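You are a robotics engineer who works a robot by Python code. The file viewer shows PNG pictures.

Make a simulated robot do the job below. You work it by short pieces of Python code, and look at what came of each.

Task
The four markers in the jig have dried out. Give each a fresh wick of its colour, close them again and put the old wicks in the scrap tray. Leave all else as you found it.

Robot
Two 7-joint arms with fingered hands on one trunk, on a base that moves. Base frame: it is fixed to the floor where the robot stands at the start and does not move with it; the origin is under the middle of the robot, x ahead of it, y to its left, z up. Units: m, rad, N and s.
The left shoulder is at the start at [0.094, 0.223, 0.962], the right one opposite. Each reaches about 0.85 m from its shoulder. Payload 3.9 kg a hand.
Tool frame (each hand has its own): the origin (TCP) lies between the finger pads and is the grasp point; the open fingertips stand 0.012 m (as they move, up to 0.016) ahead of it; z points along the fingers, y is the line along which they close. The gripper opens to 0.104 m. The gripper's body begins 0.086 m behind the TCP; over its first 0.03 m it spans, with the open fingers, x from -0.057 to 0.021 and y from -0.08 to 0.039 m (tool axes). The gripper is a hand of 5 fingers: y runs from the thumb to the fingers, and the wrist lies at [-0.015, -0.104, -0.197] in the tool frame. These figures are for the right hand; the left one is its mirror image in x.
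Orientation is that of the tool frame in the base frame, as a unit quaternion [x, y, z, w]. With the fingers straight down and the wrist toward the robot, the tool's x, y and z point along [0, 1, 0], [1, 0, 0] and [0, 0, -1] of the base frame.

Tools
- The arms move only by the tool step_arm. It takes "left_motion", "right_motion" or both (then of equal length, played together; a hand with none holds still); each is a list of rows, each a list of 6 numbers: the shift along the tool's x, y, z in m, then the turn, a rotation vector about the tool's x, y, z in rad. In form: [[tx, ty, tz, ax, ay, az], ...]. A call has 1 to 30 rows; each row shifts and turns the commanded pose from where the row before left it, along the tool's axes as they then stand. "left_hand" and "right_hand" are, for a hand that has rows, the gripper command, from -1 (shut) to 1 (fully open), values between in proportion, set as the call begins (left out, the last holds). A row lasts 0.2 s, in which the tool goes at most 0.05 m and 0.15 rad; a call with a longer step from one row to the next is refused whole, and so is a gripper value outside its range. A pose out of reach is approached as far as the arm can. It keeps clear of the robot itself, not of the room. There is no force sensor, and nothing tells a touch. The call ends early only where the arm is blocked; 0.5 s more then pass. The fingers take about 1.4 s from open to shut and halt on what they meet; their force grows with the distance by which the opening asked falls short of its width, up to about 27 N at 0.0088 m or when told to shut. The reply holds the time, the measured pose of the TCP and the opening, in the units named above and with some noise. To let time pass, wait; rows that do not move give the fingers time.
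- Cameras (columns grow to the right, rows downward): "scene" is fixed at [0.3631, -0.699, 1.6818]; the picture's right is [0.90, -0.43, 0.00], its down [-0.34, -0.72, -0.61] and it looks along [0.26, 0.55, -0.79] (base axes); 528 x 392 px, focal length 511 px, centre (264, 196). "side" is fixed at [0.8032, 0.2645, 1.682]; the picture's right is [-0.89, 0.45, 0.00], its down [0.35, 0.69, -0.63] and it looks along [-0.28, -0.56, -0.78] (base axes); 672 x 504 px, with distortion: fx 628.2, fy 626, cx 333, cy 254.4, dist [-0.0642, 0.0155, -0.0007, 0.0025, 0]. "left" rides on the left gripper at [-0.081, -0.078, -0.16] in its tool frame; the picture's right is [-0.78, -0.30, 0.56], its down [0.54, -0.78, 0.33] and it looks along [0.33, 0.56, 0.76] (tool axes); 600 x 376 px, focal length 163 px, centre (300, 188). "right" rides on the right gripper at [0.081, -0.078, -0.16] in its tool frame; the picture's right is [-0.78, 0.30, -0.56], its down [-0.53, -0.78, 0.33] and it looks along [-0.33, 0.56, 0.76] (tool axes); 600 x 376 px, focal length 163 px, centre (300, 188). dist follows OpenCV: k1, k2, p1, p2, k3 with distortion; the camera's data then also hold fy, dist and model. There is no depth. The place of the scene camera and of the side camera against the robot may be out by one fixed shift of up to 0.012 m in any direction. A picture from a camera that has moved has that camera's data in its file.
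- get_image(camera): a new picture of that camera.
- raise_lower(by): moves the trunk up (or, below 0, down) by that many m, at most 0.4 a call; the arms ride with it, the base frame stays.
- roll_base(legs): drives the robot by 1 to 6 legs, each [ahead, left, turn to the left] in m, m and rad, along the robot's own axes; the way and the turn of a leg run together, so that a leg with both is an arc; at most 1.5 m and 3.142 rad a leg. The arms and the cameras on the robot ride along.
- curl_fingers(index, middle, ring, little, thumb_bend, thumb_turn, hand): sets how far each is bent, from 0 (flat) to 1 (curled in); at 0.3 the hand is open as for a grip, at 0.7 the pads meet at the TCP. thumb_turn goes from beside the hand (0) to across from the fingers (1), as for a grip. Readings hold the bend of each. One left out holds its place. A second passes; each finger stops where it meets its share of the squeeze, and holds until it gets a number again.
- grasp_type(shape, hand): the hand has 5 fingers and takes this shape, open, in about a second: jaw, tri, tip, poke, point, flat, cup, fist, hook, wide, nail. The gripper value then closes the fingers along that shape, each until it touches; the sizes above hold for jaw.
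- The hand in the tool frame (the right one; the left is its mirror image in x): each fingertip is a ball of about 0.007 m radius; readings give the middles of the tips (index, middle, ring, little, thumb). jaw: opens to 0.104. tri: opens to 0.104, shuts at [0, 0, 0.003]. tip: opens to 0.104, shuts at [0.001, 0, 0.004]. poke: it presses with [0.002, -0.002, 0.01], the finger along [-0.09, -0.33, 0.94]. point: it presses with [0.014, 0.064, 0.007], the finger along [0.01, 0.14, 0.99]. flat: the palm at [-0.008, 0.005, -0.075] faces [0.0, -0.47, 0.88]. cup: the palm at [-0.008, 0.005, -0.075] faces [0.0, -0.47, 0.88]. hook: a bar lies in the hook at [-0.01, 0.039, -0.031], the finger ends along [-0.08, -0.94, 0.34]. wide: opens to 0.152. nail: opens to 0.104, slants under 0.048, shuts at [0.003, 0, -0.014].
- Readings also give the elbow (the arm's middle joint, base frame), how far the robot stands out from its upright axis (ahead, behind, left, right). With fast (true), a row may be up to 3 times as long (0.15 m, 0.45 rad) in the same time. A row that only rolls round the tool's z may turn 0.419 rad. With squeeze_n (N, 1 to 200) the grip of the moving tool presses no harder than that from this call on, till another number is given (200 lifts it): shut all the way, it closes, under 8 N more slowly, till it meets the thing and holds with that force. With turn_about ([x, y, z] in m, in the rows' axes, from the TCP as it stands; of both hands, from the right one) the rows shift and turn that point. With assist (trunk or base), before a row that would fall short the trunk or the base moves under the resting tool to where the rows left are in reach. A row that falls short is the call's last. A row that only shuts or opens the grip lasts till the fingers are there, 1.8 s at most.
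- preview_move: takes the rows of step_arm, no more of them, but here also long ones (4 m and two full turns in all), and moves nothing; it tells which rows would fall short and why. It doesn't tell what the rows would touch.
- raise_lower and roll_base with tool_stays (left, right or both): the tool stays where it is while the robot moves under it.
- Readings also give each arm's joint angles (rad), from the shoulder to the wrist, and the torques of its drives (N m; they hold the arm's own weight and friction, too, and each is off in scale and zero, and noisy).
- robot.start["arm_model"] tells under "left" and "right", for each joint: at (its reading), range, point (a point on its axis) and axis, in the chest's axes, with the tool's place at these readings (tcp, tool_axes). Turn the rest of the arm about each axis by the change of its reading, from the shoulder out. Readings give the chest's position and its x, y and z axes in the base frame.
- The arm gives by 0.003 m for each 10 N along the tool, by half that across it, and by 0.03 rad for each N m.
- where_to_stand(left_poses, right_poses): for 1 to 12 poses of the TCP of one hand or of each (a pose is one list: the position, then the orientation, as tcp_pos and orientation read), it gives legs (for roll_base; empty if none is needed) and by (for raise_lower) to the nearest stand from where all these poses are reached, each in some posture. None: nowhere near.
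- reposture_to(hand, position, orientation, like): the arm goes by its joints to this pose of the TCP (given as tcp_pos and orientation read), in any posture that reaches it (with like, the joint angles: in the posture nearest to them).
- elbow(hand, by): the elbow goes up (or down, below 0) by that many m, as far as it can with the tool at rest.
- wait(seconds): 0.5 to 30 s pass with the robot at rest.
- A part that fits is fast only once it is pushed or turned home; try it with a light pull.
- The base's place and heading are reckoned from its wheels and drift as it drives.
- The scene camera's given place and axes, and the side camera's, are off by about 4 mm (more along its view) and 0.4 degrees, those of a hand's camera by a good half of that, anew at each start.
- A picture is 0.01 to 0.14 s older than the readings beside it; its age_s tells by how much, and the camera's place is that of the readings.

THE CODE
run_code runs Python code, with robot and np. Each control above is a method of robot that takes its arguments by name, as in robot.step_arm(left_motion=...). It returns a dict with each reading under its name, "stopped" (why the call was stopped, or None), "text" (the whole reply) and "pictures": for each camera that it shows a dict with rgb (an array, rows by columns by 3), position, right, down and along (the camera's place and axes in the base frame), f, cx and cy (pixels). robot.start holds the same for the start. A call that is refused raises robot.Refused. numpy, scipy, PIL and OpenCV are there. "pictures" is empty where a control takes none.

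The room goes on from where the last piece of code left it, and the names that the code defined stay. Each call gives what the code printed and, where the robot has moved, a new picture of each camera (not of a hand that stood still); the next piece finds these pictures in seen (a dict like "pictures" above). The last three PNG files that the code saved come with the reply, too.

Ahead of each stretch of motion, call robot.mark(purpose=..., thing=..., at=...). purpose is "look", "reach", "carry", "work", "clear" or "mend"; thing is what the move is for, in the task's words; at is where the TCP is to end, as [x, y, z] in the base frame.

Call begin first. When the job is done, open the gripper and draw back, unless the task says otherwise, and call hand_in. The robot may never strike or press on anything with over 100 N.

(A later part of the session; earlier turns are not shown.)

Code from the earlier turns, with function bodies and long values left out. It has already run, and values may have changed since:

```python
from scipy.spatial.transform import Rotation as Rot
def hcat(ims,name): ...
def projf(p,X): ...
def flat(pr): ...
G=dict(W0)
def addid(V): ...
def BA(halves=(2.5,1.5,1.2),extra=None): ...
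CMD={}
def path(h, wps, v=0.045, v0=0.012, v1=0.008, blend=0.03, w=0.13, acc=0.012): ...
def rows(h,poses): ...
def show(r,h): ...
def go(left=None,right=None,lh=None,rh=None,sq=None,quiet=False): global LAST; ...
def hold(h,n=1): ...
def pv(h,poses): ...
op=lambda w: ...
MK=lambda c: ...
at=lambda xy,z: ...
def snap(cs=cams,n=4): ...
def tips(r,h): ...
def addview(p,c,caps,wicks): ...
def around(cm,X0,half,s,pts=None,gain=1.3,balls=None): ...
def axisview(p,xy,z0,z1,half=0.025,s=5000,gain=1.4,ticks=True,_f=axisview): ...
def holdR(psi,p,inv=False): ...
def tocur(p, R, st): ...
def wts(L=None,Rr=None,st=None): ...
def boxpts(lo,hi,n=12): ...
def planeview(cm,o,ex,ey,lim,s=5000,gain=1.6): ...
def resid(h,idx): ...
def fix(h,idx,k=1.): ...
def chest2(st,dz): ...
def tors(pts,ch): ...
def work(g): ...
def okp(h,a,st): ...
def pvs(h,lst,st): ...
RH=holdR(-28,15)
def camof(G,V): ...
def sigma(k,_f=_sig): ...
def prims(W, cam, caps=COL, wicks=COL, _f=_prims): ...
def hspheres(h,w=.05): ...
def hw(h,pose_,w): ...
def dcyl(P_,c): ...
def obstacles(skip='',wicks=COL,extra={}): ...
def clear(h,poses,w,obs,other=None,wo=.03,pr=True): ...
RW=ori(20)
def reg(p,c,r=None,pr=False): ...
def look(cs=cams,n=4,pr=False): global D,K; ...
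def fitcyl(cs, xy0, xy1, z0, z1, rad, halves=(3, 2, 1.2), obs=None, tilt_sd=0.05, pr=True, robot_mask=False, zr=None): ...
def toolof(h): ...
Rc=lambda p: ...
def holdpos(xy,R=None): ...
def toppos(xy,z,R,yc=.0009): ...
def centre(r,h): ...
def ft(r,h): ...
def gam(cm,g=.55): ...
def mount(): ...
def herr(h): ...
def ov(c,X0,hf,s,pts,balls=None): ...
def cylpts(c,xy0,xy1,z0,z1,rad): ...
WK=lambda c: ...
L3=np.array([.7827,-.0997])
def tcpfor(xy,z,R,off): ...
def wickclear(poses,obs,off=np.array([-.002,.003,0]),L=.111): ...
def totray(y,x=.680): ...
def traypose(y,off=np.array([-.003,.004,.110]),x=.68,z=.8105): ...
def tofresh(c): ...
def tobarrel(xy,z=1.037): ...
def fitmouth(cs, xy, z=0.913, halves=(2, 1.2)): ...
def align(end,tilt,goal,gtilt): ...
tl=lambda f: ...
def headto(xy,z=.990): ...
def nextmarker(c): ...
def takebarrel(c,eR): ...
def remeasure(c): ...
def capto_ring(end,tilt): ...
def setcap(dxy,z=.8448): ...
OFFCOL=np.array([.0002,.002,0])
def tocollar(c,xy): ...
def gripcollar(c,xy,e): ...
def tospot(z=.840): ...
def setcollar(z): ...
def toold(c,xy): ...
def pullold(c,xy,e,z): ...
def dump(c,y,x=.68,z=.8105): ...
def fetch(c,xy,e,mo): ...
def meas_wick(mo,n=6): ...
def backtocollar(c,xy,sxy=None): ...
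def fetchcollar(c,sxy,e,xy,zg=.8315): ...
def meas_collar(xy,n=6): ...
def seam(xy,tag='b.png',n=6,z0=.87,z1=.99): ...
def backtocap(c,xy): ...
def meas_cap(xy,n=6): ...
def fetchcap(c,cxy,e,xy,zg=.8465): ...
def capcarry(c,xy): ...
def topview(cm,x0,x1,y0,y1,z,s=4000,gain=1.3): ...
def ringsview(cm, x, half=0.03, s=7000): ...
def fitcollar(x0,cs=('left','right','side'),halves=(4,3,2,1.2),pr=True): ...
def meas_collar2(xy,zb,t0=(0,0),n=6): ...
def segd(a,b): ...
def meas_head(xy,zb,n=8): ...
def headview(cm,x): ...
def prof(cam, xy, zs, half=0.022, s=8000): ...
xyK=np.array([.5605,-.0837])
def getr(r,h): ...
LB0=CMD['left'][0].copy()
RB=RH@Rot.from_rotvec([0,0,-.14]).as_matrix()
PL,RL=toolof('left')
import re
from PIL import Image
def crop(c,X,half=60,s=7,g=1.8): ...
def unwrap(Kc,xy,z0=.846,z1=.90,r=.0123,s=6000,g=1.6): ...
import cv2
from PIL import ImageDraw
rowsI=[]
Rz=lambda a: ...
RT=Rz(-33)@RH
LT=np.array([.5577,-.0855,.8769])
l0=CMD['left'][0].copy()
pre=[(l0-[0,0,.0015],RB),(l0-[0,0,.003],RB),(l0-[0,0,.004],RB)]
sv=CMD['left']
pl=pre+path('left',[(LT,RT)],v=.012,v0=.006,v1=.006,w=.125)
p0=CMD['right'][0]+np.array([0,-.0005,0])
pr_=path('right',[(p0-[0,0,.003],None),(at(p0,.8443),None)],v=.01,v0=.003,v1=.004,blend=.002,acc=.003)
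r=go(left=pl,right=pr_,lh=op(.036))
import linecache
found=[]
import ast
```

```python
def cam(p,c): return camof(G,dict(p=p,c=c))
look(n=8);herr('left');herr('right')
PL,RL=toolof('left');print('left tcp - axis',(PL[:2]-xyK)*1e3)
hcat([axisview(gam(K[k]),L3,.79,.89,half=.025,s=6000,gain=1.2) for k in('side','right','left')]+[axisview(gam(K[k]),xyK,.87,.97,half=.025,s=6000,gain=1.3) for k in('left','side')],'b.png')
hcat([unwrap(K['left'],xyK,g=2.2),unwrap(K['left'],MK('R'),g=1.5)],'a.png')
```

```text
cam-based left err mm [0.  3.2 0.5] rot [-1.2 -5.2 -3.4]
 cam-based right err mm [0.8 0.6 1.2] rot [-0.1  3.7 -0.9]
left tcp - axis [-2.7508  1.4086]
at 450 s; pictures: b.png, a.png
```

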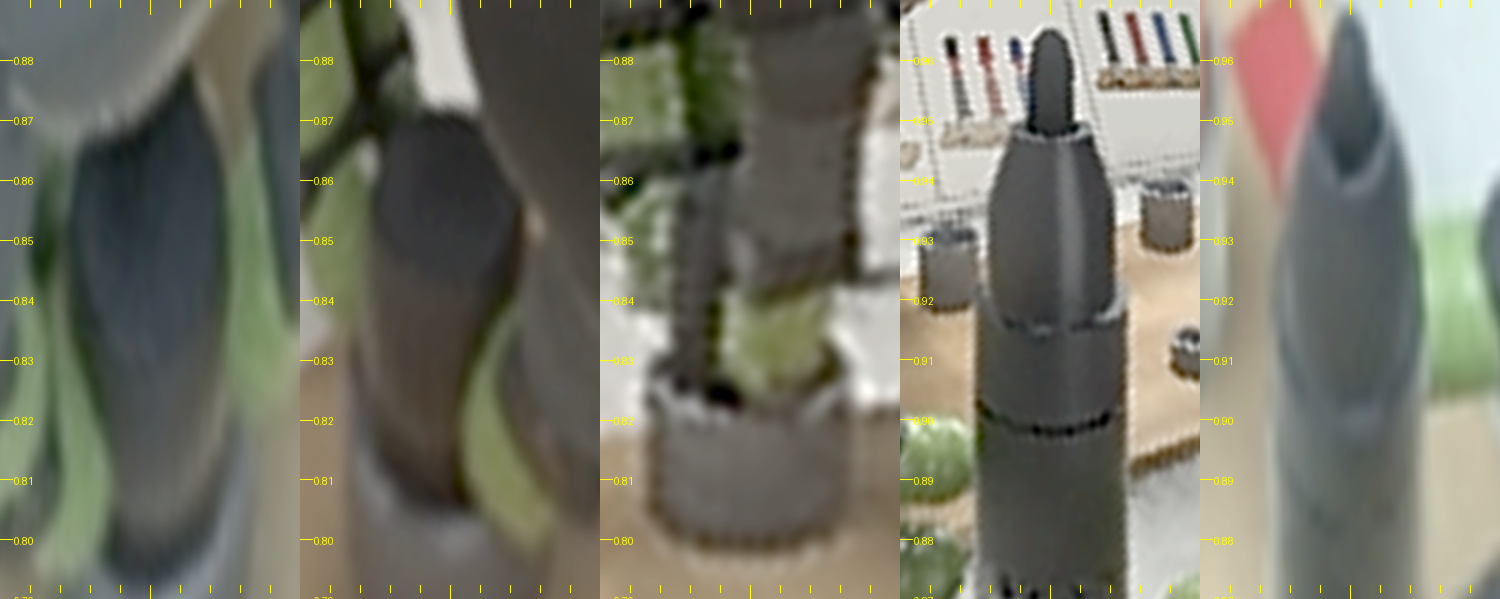

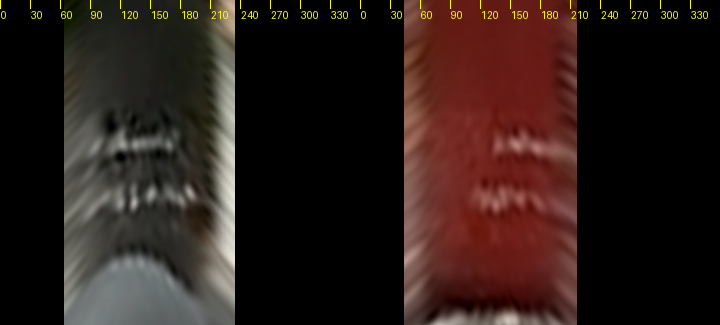

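```python
LT2=LT+np.array([.0014,-.0017,0])
robot.mark(purpose="clear",thing="cap of the black marker",at=at(CMD['right'][0],.90).tolist())
r=go(right=hold('right'),left=[(LT2,RT)],rh=op(.04),lh=op(.018));ft(r,'left')
pt=tcpfor(xyK,.985,RW,OFFCOL)
pl=path('right',[(at(CMD['right'][0],.93),None),(np.array([.70,pt[1]*.5+CMD['right'][0][1]*.5,1.0]),RW),(at(pt,1.005),RW),(pt,RW)],blend=.035)
clear('right',pl,.04,obstacles(wicks=''))
pv('right',pl)
robot.mark(purpose="reach",thing="collar of the black marker",at=at(pt,.931).tolist())
r=go(right=pl)
look(['left','right','side'],n=6);e=herr('right');herr('left')
cx=fitcyl(['left','right','side'],xyK,xyK,.9225,.9355,.0108,tilt_sd=.015)
bx=fitcyl(['left','right','side'],xyK,xyK,.888,.915,.0123,tilt_sd=.015)
hcat([axisview(gam(K[k]),xyK,.87,1.0,half=.025,s=6000,gain=1.2) for k in('left','right','side')],'b.png')
```

```text
left t 450.7 tcp [ 0.5608 -0.0867  0.8773] err mm [1.7 0.5 0.4] rot mrad [-1. -4. -2.] w 0.0221 stopped None
right t 450.7 tcp [ 0.7807 -0.1001  0.846 ] err mm [1.2 0.2 1.7] rot mrad [-0.  5. -0.] w 0.0239 stopped None
left tips mm [[-8.8, 17.2, 3.8], [8.5, 17.8, 3.4], [-0.5, -19.7, 2.8]] w 0.0221 circle  tq [7.64, 3.83, 6.8, 3.67, -0.43, 0.5, 0.01]
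right 10 rows; clearance mm [('markerK', 9, 9), ('table', 43, 0), ('markerR', 46, 9), ('hand', 74, 9)]
every row is in reach
right fingertips at the last pose, as now bent (base frame): [[0.58, -0.067, 0.982], [0.587, -0.084, 0.982], [0.563, -0.11, 1.047], [0.565, -0.121, 1.053], [0.534, -0.094, 0.983]]
right t 453.5 tcp [ 0.56   -0.0858  0.9868] err mm [ 1.3 -1.2  1.8] rot mrad [-0.  3. -4.] w 0.04 stopped None
 cam-based right err mm [ 2.2 -0.   1.3] rot [-0.5  4.  -4.2]
 cam-based left err mm [0.7 3.1 0.7] rot [-1.3 -6.1 -2.2]
axis z0.922 [ 0.5596 -0.083 ] z0.935 [ 0.5597 -0.0829] r 0.0107 tilt mrad [8. 4.] sd [0.2 0.2 0.2 0.2] {'left': (24, 0.12), 'right': (22, 0.45), 'side': (20, 0.54)}
axis z0.888 [ 0.5607 -0.0832] z0.915 [ 0.5607 -0.0831] r 0.0124 tilt mrad [1. 4.] sd [0.3 0.2 0.3 0.2] {'left': (24, 0.49), 'right': (20, 0.28), 'side': (21, 0.61)}
at 454 s; pictures: scene, right, left, side, b.png
```

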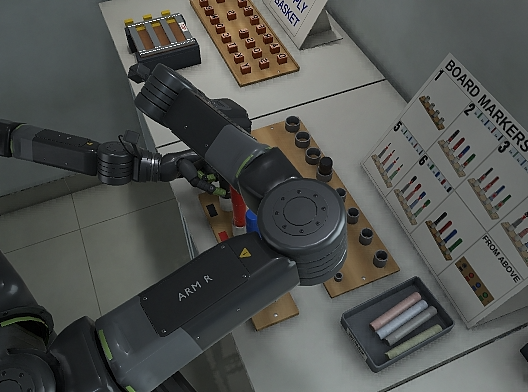

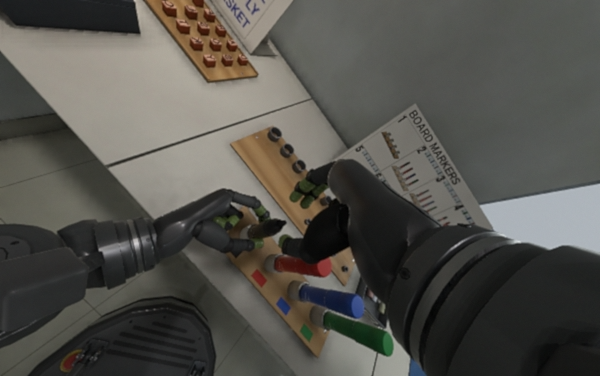

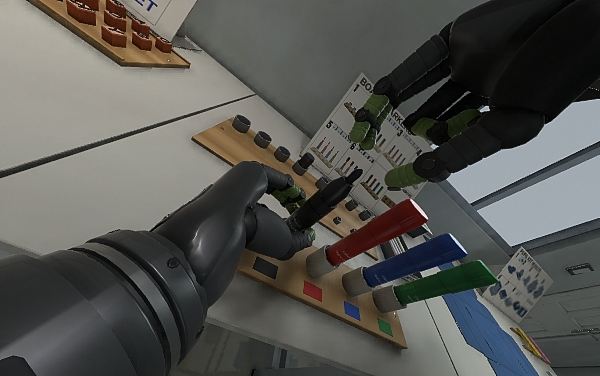

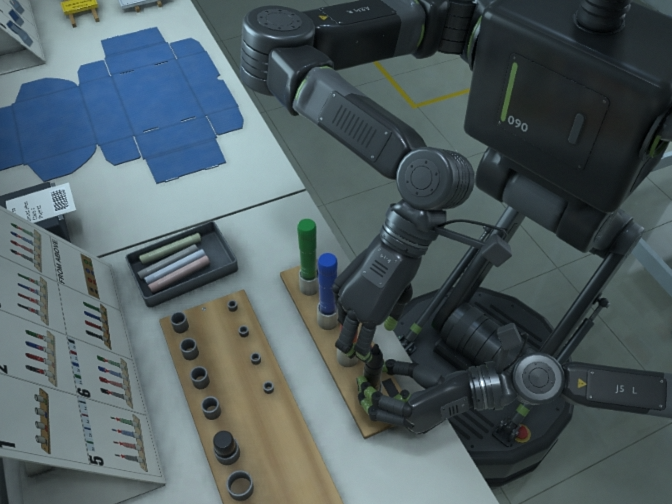

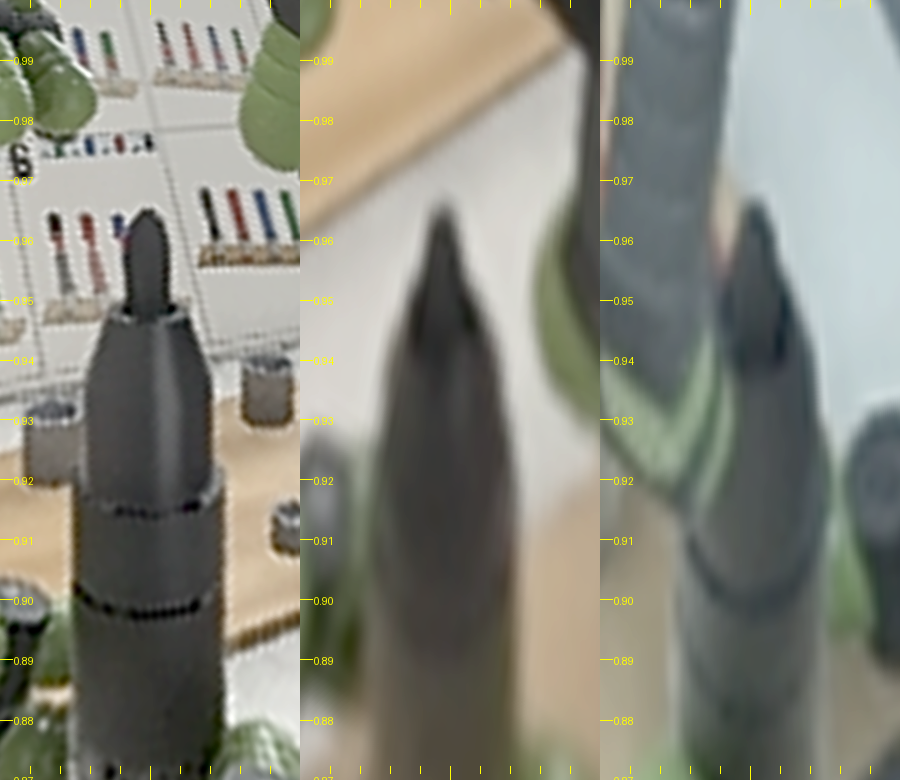

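```python
cxy=np.array([.5603,-.0832])
pg=tcpfor(cxy,.9305,RW,OFFCOL)-np.array([.0016,.0002,0])
robot.mark(purpose="reach",thing="collar of the black marker",at=pg.tolist())
r=go(right=path('right',[(pg,RW)],v=.018))
r=go(right=hold('right'),rh=op(.0078));ft(r,'right')
robot.mark(purpose="mend",thing="collar of the black marker: lift it clear; turn the barrel back",at=(pg+[0,0,.036]).tolist())
pr_=path('right',[(pg+[0,0,.036],RW)],v=.012,v0=.004,v1=.005,acc=.004)
LE=np.array([.5584,-.0858,.8769])
pl=hold('left',3)+path('left',[(LE,RH)],v=.012,v0=.005,v1=.005,w=.12)
print(len(pr_),len(pl))
r=go(right=pr_,left=pl);ft(r,'right');ft(r,'left')
look(['left','right','side'],n=8);e=herr('right');herr('left')
bx=fitcyl(['left','right','side'],xyK,xyK,.872,.900,.0123,tilt_sd=.02,zr={'right':(.885,.90),'side':(.872,.895),'left':(.875,.897)})
xc=fitcollar([cxy[0],cxy[1],.9042+.036,0,0])
hcat([axisview(gam(K[k]),xyK,.87,1.02,half=.025,s=6000,gain=1.3) for k in('left','right','side')],'b.png')
hcat([unwrap(K['left'],xyK,g=2.2),unwrap(K['left'],MK('R'),g=1.5)],'a.png')
```

```text
right t 454.7 tcp [ 0.5585 -0.0829  0.9311] err mm [1.6 1.4 0.6] rot mrad [-0.  3. -1.] w 0.04 stopped None
right t 456.1 tcp [ 0.5587 -0.0833  0.9316] err mm [1.8 1.  1.1] rot mrad [-0.  3. -1.] w 0.0146 stopped None
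right tips mm [[8.7, 11.7, 3.7], [-8.7, 14.7, 4.3], [1.0, -13.8, 2.5]] w 0.0146 circle (array([-2.1,  1. ]), 15.2) tq [16.37, -0.6, 6.26, 0.41, -0.98, -0.05, -0.02]
5 9
left t 458.4 tcp [ 0.5593 -0.0843  0.8758] err mm [ 0.9  1.5 -1.1] rot mrad [-3. -1.  0.] w 0.0212 stopped None
right t 458.4 tcp [ 0.5596 -0.0857  0.9666] err mm [ 2.7 -1.4  0.1] rot mrad [-0.  3. -1.] w 0.0159 stopped None
right tips mm [[8.3, 11.3, 4.0], [-8.7, 14.7, 4.3], [0.7, -15.1, 1.6]] w 0.0159 circle (array([-2.8,  0.2]), 15.7) tq [16.12, -0.58, 6.06, 0.03, -1.23, -0.15, 0.05]
left tips mm [[-8.6, 16.0, 3.1], [7.9, 16.8, 3.8], [0.6, -19.0, 2.9]] w 0.0212 circle  tq [5.64, 1.2, 4.1, 4.42, -1.16, 0.39, 0.02]
 cam-based right err mm [ 2.   0.3 -0.6] rot [-1.   3.9 -1.8]
 cam-based left err mm [1.5 2.5 0.7] rot [-3.4 -0.4  0.9]
axis z0.872 [ 0.5597 -0.0826] z0.900 [ 0.5597 -0.0822] r 0.0121 tilt mrad [ 2. 14.] sd [0.3 0.3 0.3 0.2] {'left': (24, 0.42), 'right': (16, 0.18), 'side': (24, 0.43)}
collar [ 0.5603 -0.0847  0.9402] tilt [36. 38.] sd [ 0.4  0.2  1.5 11.8  5.8] {'left': (14, 0.27), 'right': (15, 0.26), 'side': (14, 0.42)}
at 458 s; pictures: scene, right, left, side, b.png, a.png
```

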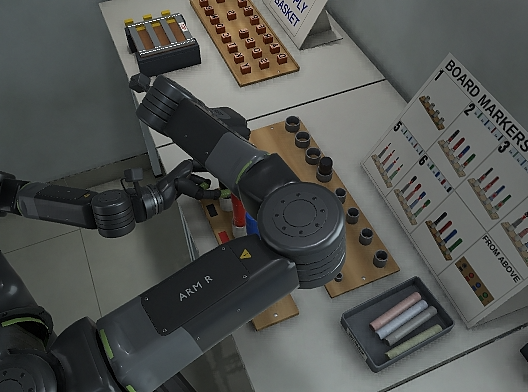

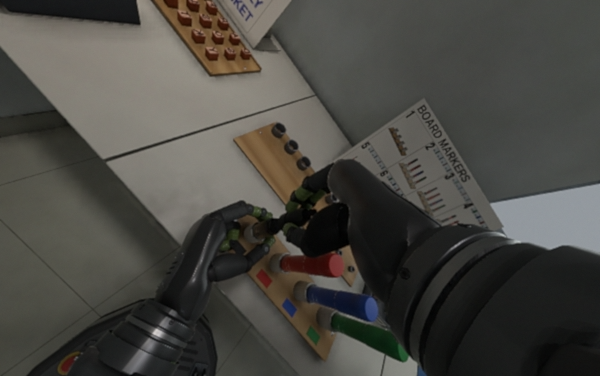

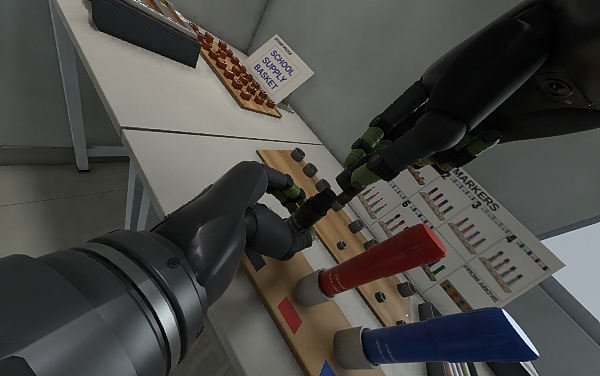

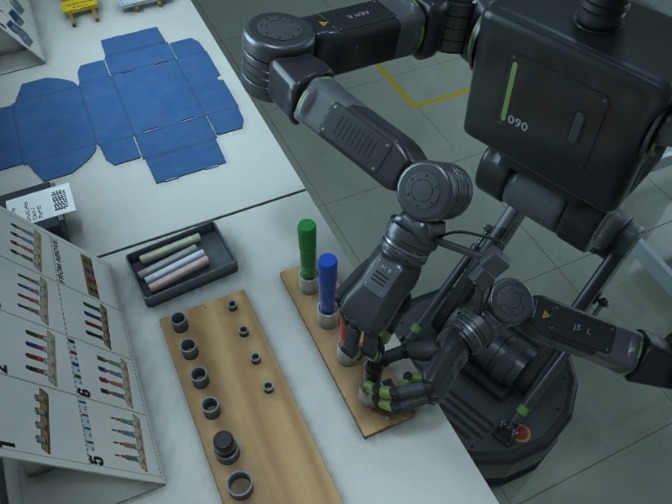

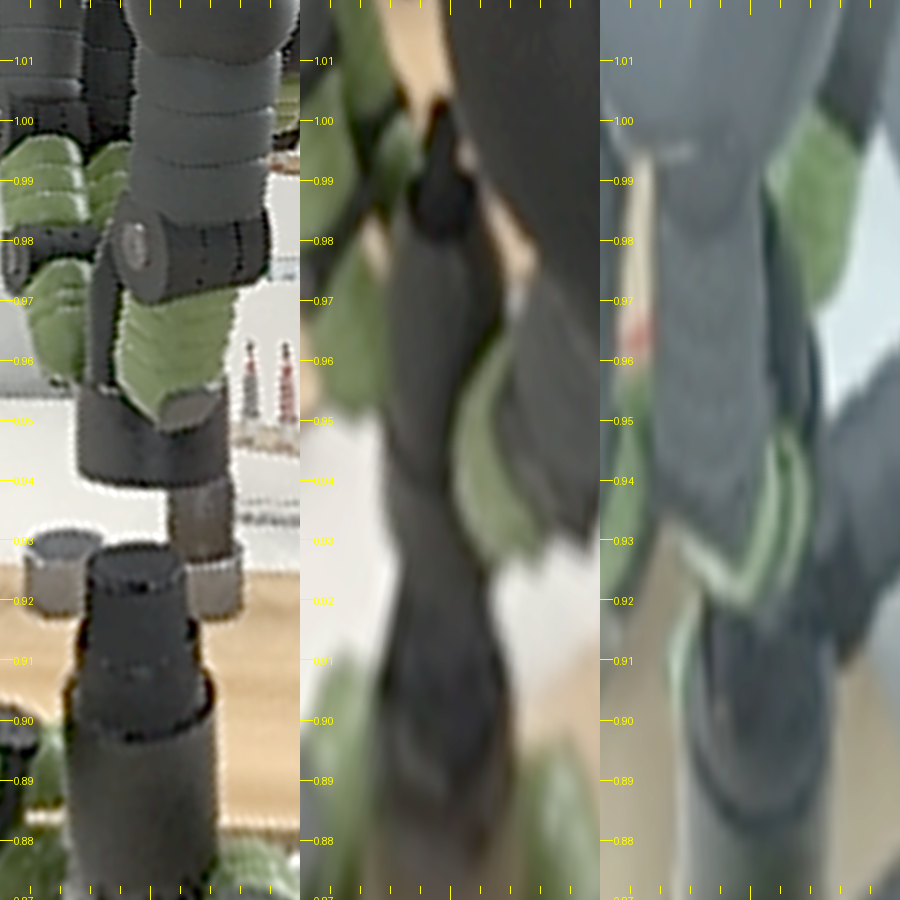

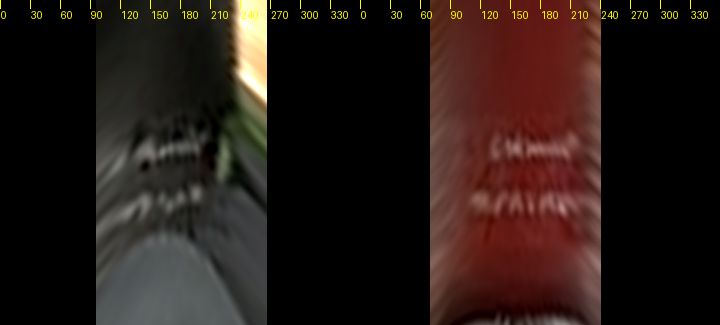

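```python
l0=CMD['left'][0].copy();l1=l0+[.0003,-.0010,0]
P_,_=toolof('right');end=np.r_[xc[:2],.941]-(P_-CMD['right'][0])
goal=np.array([.5602,-.0832,.9295])-np.array([.0018,.0003,.0004])
pa,Ra=align(end,xc[3:5],goal,np.array([.002,.004]))
print(pa)
pr_=path('right',[(pa,Ra)],v=.007,v0=.004,v1=.003,acc=.003)
robot.mark(purpose="mend",thing="collar of the black marker: back onto the neck",at=at(pa,.929).tolist())
r=go(right=pr_,left=[(l1,RH)])
look(['left','right','side'],n=8);e=herr('right');herr('left')
bx=fitcyl(['left','right','side'],xyK,xyK,.872,.900,.0123,tilt_sd=.02,zr={'right':(.885,.90),'side':(.872,.895),'left':(.875,.897)})
xc=fitcollar([.5602,-.0832,.9295,0,0])
print('collar - neck mm',np.round((xc[:2]+xc[3:5]*(.9138-xc[2])*0-bx(.9138))*1e3,1))
hcat([axisview(gam(K[k]),bx(.9138),.87,1.0,half=.025,s=7000,gain=1.3) for k in('left','right','side')],'b.png')
```

```text
[ 0.5561 -0.0837  0.9539]
left t 459.6 tcp [ 0.5594 -0.0869  0.8763] err mm [ 0.7 -0.1 -0.6] rot mrad [-1.  2. -1.] w 0.0211 stopped None
right t 459.6 tcp [ 0.5589 -0.0842  0.9558] err mm [ 2.8 -0.5  1.9] rot mrad [0. 3. 1.] w 0.0158 stopped None
 cam-based right err mm [2.5 0.  1.4] rot [ 3.3  3.6 -1.5]
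 cam-based left err mm [2.8 2.  1.4] rot [-1.3 -0.8  0.3]
axis z0.872 [ 0.5613 -0.0832] z0.900 [ 0.5612 -0.0833] r 0.0126 tilt mrad [-5. -3.] sd [0.3 0.2 0.3 0.2] {'left': (23, 0.2), 'right': (17, 0.08), 'side': (24, 0.11)}
collar [ 0.5603 -0.0829  0.9294] tilt [ 45. -34.] sd [ 0.5  0.2  1.5 13.1  6.5] {'left': (15, 0.35), 'right': (14, 0.36), 'side': (15, 0.43)}
collar - neck mm [-0.8  0.4]
at 460 s; pictures: scene, right, side, b.png
```

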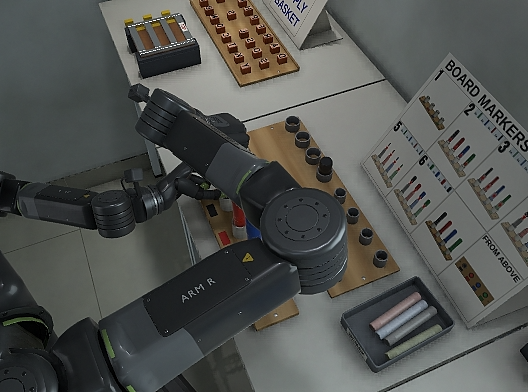

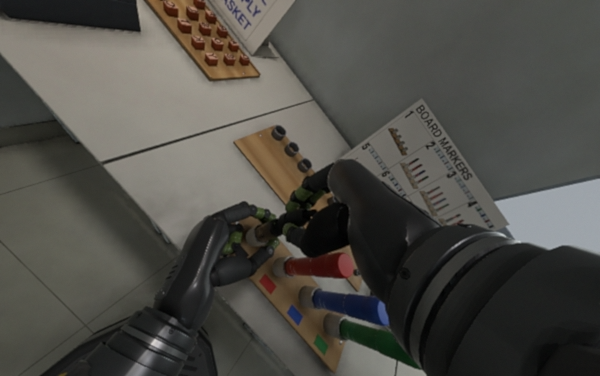

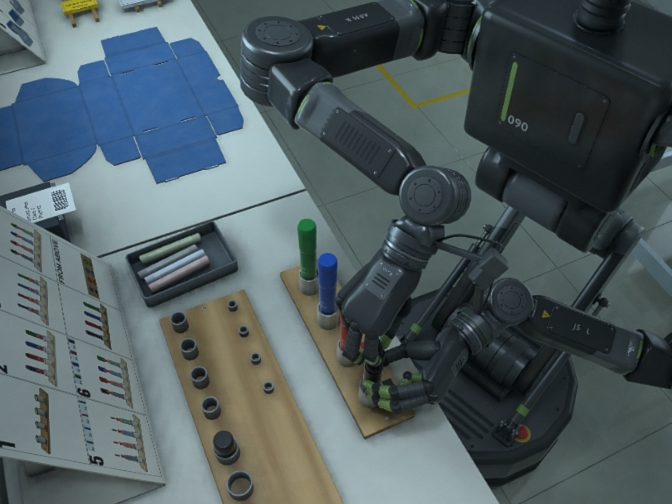

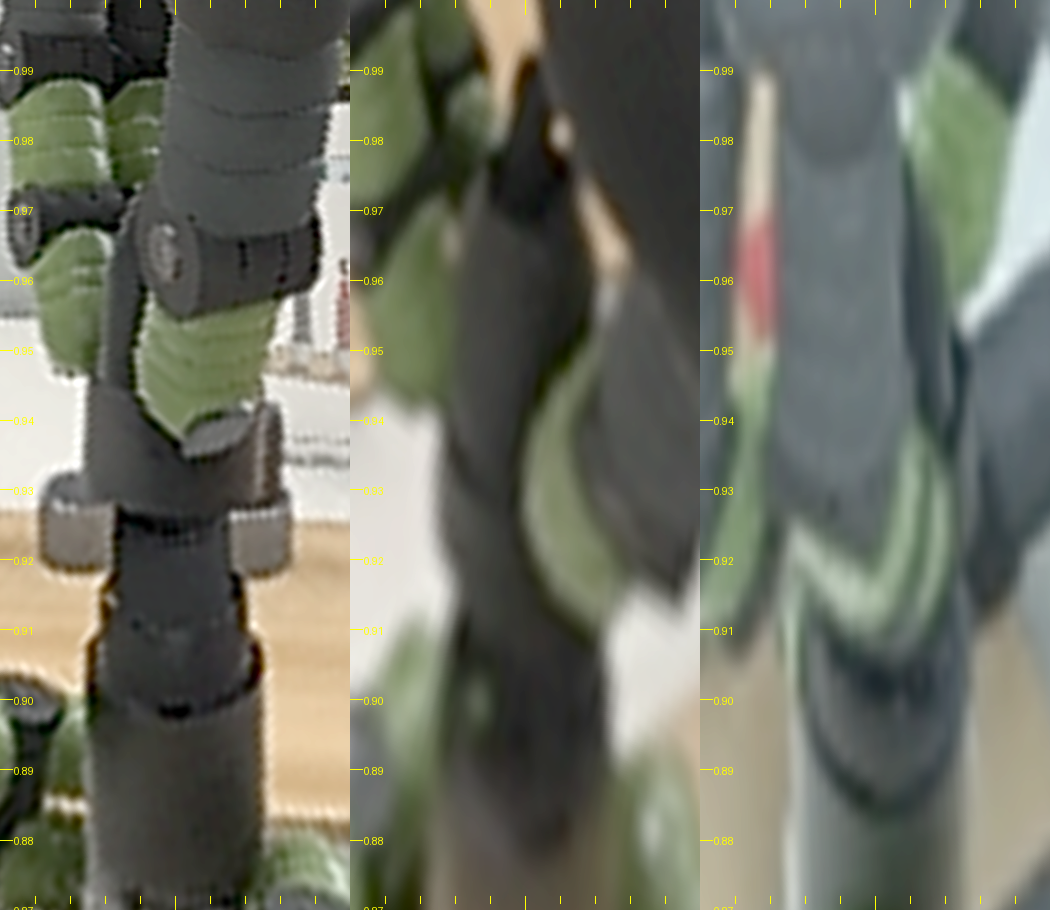

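```python
P_,_=toolof('right');er=P_-CMD['right'][0];end=np.r_[xc[:2],.929]-er
goal=np.array([.5609,-.0833,.9168])-er
pa,Ra=align(end,np.array([.028,-.028]),goal,np.zeros(2))
print(pa)
r=go(right=path('right',[(pa,Ra)],v=.006,v0=.004,v1=.003,acc=.003))
look(['left','right','side'],n=10);e=herr('right');herr('left')
bx=fitcyl(['left','right','side'],xyK,xyK,.872,.900,.0123,tilt_sd=.02,zr={'right':(.885,.90),'side':(.872,.895),'left':(.875,.897)})
xc=fitcollar([.5609,-.0833,.9168,0,0])
print('collar - neck mm',np.round((xc[:2]-bx(.9138))*1e3,1))
print(prof('left',bx(.9138),[.885,.892,.898,.919,.923,.928]))
hcat([axisview(gam(K[k]),bx(.9138),.87,1.0,half=.025,s=7000,gain=1.3) for k in('left','right','side')],'b.png')
```

```text
[ 0.556  -0.0834  0.9417]
right t 460.5 tcp [ 0.5575 -0.0843  0.943 ] err mm [ 1.5 -0.9  1.3] rot mrad [ 4.  6. -0.] w 0.0158 stopped None
 cam-based right err mm [1.7 0.2 0.2] rot [ 3.3  3.8 -0.9]
 cam-based left err mm [2.8 2.1 1.4] rot [-1.  -0.7  0.4]
axis z0.872 [ 0.5597 -0.0835] z0.900 [ 0.5598 -0.0836] r 0.0120 tilt mrad [ 5. -3.] sd [0.4 0.3 0.3 0.2] {'left': (24, 0.35), 'right': (15, 0.05), 'side': (24, 0.46)}
collar [ 0.5616 -0.0834  0.9168] tilt [-23.   7.] sd [ 0.5  0.2  1.5 15.7  7.6] {'left': (11, 0.3), 'right': (13, 0.25), 'side': (10, 0.21)}
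collar - neck mm [1.7 0.2]
[(0.885, -16.4, 12.4, -1.97), (0.892, -13.7, 12.4, -0.63), (0.898, -13.1, 12.3, -0.4), (0.919, -15.9, 11.3, -2.31), (0.923, -12.6, 16.4, 1.92), (0.928, -16.2, 16.3, 0.07)]
at 461 s; pictures: scene, right, side, b.png
```

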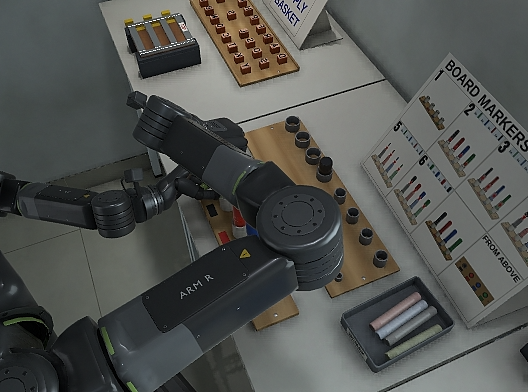

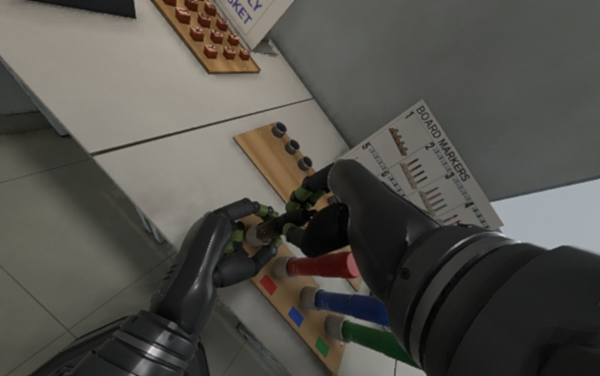

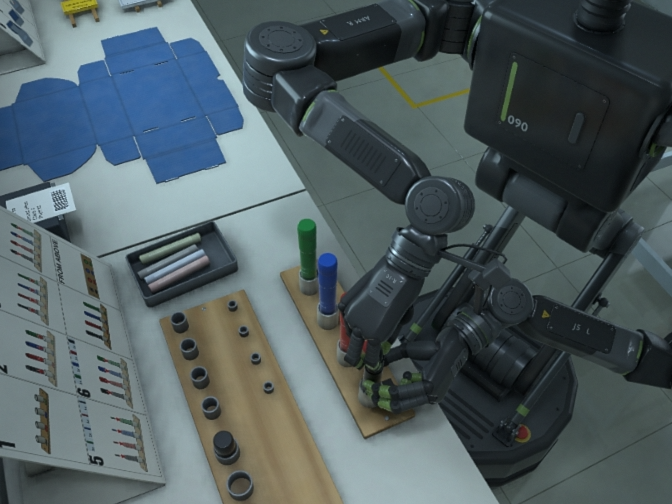

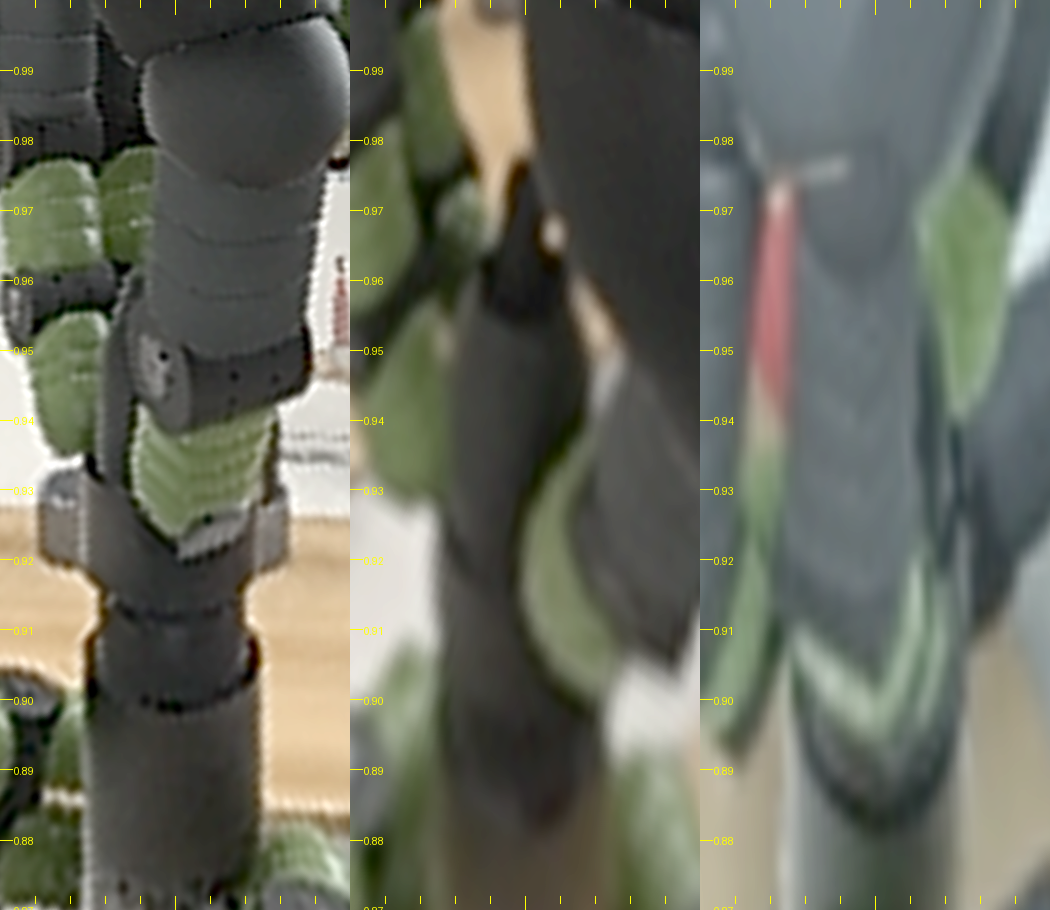

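```python
p0=CMD['right'][0].copy();Rc=CMD['right'][1].copy();d=np.array([0,-.0002,0])
r=go(right=[(p0+d-[0,0,z],Rc) for z in(.002,.0042,.006)]);ft(r,'right')
e=seam(xyK,z0=.87,z1=.98)
```

```text
right t 461.4 tcp [ 0.5565 -0.0841  0.9363] err mm [ 0.5 -0.5  0.6] rot mrad [ 7.  4. -0.] w 0.0158 stopped None
right tips mm [[8.3, 11.3, 4.0], [-8.7, 15.0, 3.5], [0.7, -15.1, 1.6]] w 0.0158 circle (array([-3. ,  0.3]), 15.8) tq [16.25, 0.38, 6.12, 0.27, -1.27, -0.08, 0.06]
Traceback (most recent call last):
  File "code215", line 3, in <module>
    e=seam(xyK,z0=.87,z1=.98)
  File "code93", line 2, in seam
    look(['left','right','side'],n=n);e=herr('right')
                                        ~~~~^^^^^^^^^
  File "code34", line 10, in herr
    P_,R_=toolof(h);print(' cam-based',h,'err mm',np.round((P_-CMD[h][0])*1e3,1),'rot',np.round(Rot.from_matrix(R_@CMD[h][1].T).as_rotvec()*1e3,1));return P_-CMD[h][0]
          ~~~~~~^^^
  File "code31", line 47, in toolof
    return K[h]['position']-(Rc(K[h])@MOUNT[h][1].T)@MOUNT[h][0],Rc(K[h])@MOUNT[h][1].T
                             ~~^^^^^^
TypeError: 'numpy.ndarray' object is not callable
at 461 s; pictures: scene, right, side
```

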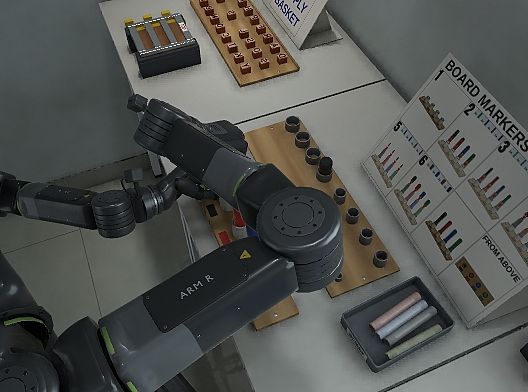

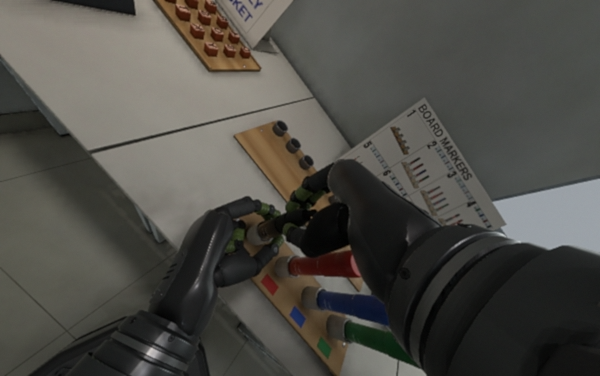

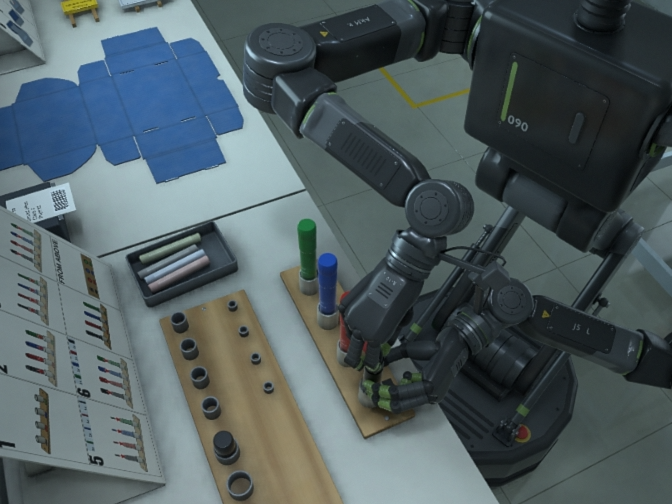

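```python
RCOL_K=CMD['right'][1].copy()
def restore(name):
    best=None
    for k,v in list(linecache.cache.items()):
        if re.fullmatch(r'code\d+',k) and len(v)>=3:
            src=''.join(v[2])
            try:tree=ast.parse(src)
            except Exception:continue
            for n in tree.body:
                if (isinstance(n,ast.FunctionDef) and n.name==name) or (isinstance(n,ast.Assign) and isinstance(n.value,ast.Lambda) and getattr(n.targets[0],'id','')==name):
                    if best is None or int(k[4:])>best[0]:best=(int(k[4:]),ast.get_source_segment(src,n))
    print(best)
    if best:exec(best[1],globals())
    return best
restore('Rc')
```

```text
(31, "Rc=lambda p:np.stack([p['right'],p['down'],p['along']],1)")
at 461 s; pictures: none, as the robot has not moved
```

```python
e=seam(xyK,z0=.87,z1=.98);print(CMD['right'][0])
```

```text
cam-based right err mm [ 1.5 -0.4  0.8] rot [ 4.2  4.9 -0.6]
[ 0.556  -0.0836  0.9357]
at 461 s; pictures: b.png
```

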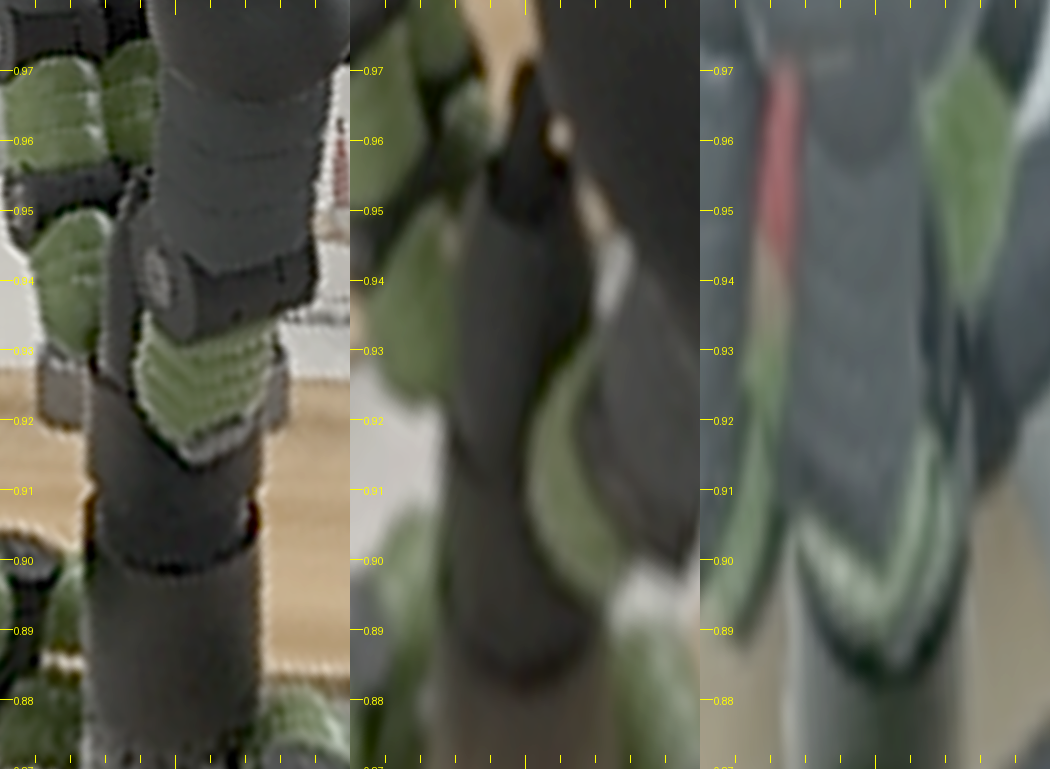

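```python
p0=CMD['right'][0].copy()+[0,.0002,0];pdet=p0-[0,0,.007]
ps=[(p0-[0,0,.0035],RCOL_K),(pdet,RCOL_K)]+[(pdet+np.array([-.0008,-.0008,-.0118])*f,RCOL_K) for f in(.25,.5,.72,.9,1)]
robot.mark(purpose="mend",thing="collar of the black marker: press home",at=ps[-1][0].tolist())
r=go(right=ps);ft(r,'right')
e=seam(xyK,n=10,z0=.87,z1=.98);herr('left')
```

```text
right t 463.3 tcp [ 0.558  -0.0827  0.9292] err mm [ 2.8  1.5 12.3] rot mrad [ 14. -11.  -1.] w 0.0159 stopped None
right tips mm [[8.4, 10.1, 2.6], [-8.1, 14.3, 1.9], [0.7, -15.1, 1.6]] w 0.0159 circle (array([-3. , -0.2]), 15.4) tq [7.58, -1.12, 0.15, 1.03, 2.29, -0.05, -0.2]
 cam-based right err mm [ 2.7  1.7 11.3] rot [14.2 -9.9 -2.2]
 cam-based left err mm [2.5 1.7 1.1] rot [-0.4 -3.5  1.3]
at 463 s; pictures: scene, right, side, b.png
```

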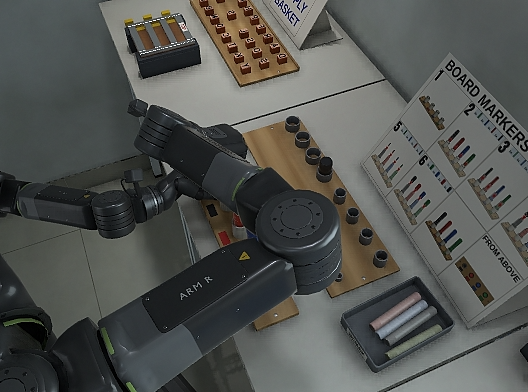

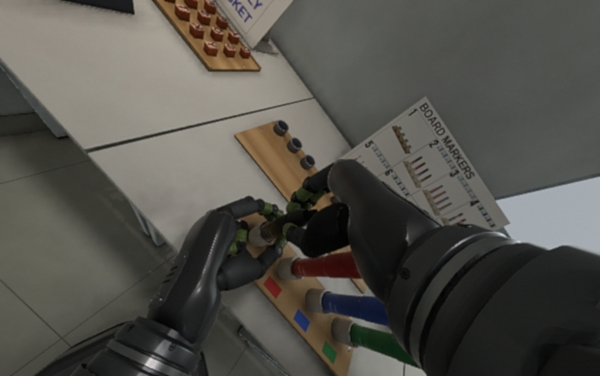

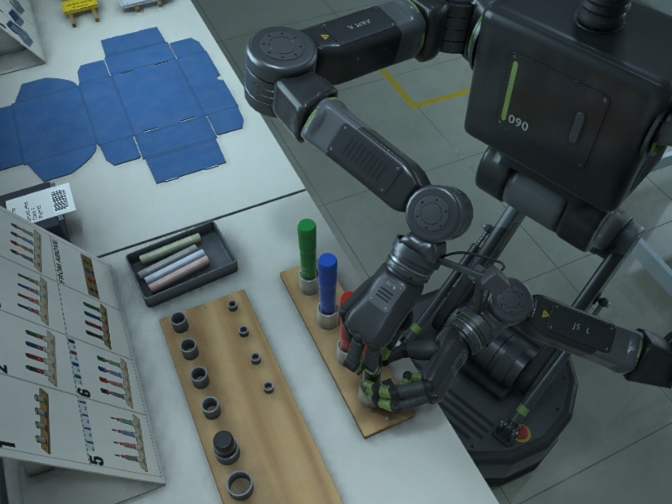

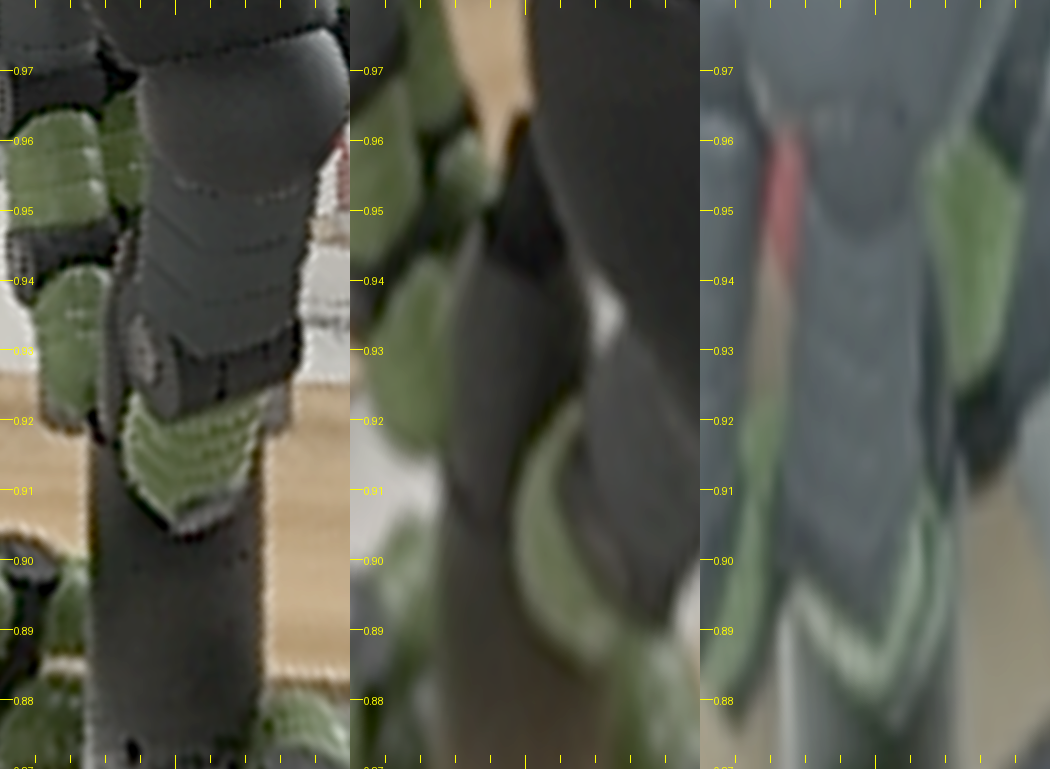

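```python
p4=CMD['right'][0].copy();pz=np.array([.5562,-.0833,.9285])
robot.mark(purpose='work',thing='collar of the black marker: light pull',at=(pz+[0,0,.0035]).tolist())
r=go(right=[(p4+(pz-p4)*f,RCOL_K) for f in(.35,.7,1)]+[(pz+[0,0,.002],RCOL_K),(pz+[0,0,.0035],RCOL_K)]);ft(r,'right');ft(r,'left')
e=seam(xyK,n=10,z0=.87,z1=.98);herr('left')
```

```text
right t 464.8 tcp [ 0.5598 -0.0851  0.9309] err mm [ 3.6 -1.8 -1.1] rot mrad [ 2.  0. -0.] w 0.0146 stopped None
right tips mm [[8.4, 10.1, 2.6], [-7.9, 15.1, 3.1], [-0.4, -14.3, 1.9]] w 0.0146 circle (array([-3.4,  0.6]), 15.2) tq [18.04, -0.02, 6.96, 0.32, -1.82, 0.27, 0.06]
left tips mm [[-8.4, 16.4, 3.7], [8.3, 16.8, 3.8], [-0.3, -17.9, 2.7]] w 0.0209 circle  tq [4.74, 1.36, 3.81, 3.56, -0.78, -0.19, -0.08]
 cam-based right err mm [ 2.3 -0.5 -0.3] rot [ 5.8  3.4 -2.7]
 cam-based left err mm [2.3 1.8 1.4] rot [-1.9 -0.7 -1.1]
at 465 s; pictures: scene, right, side, b.png
```

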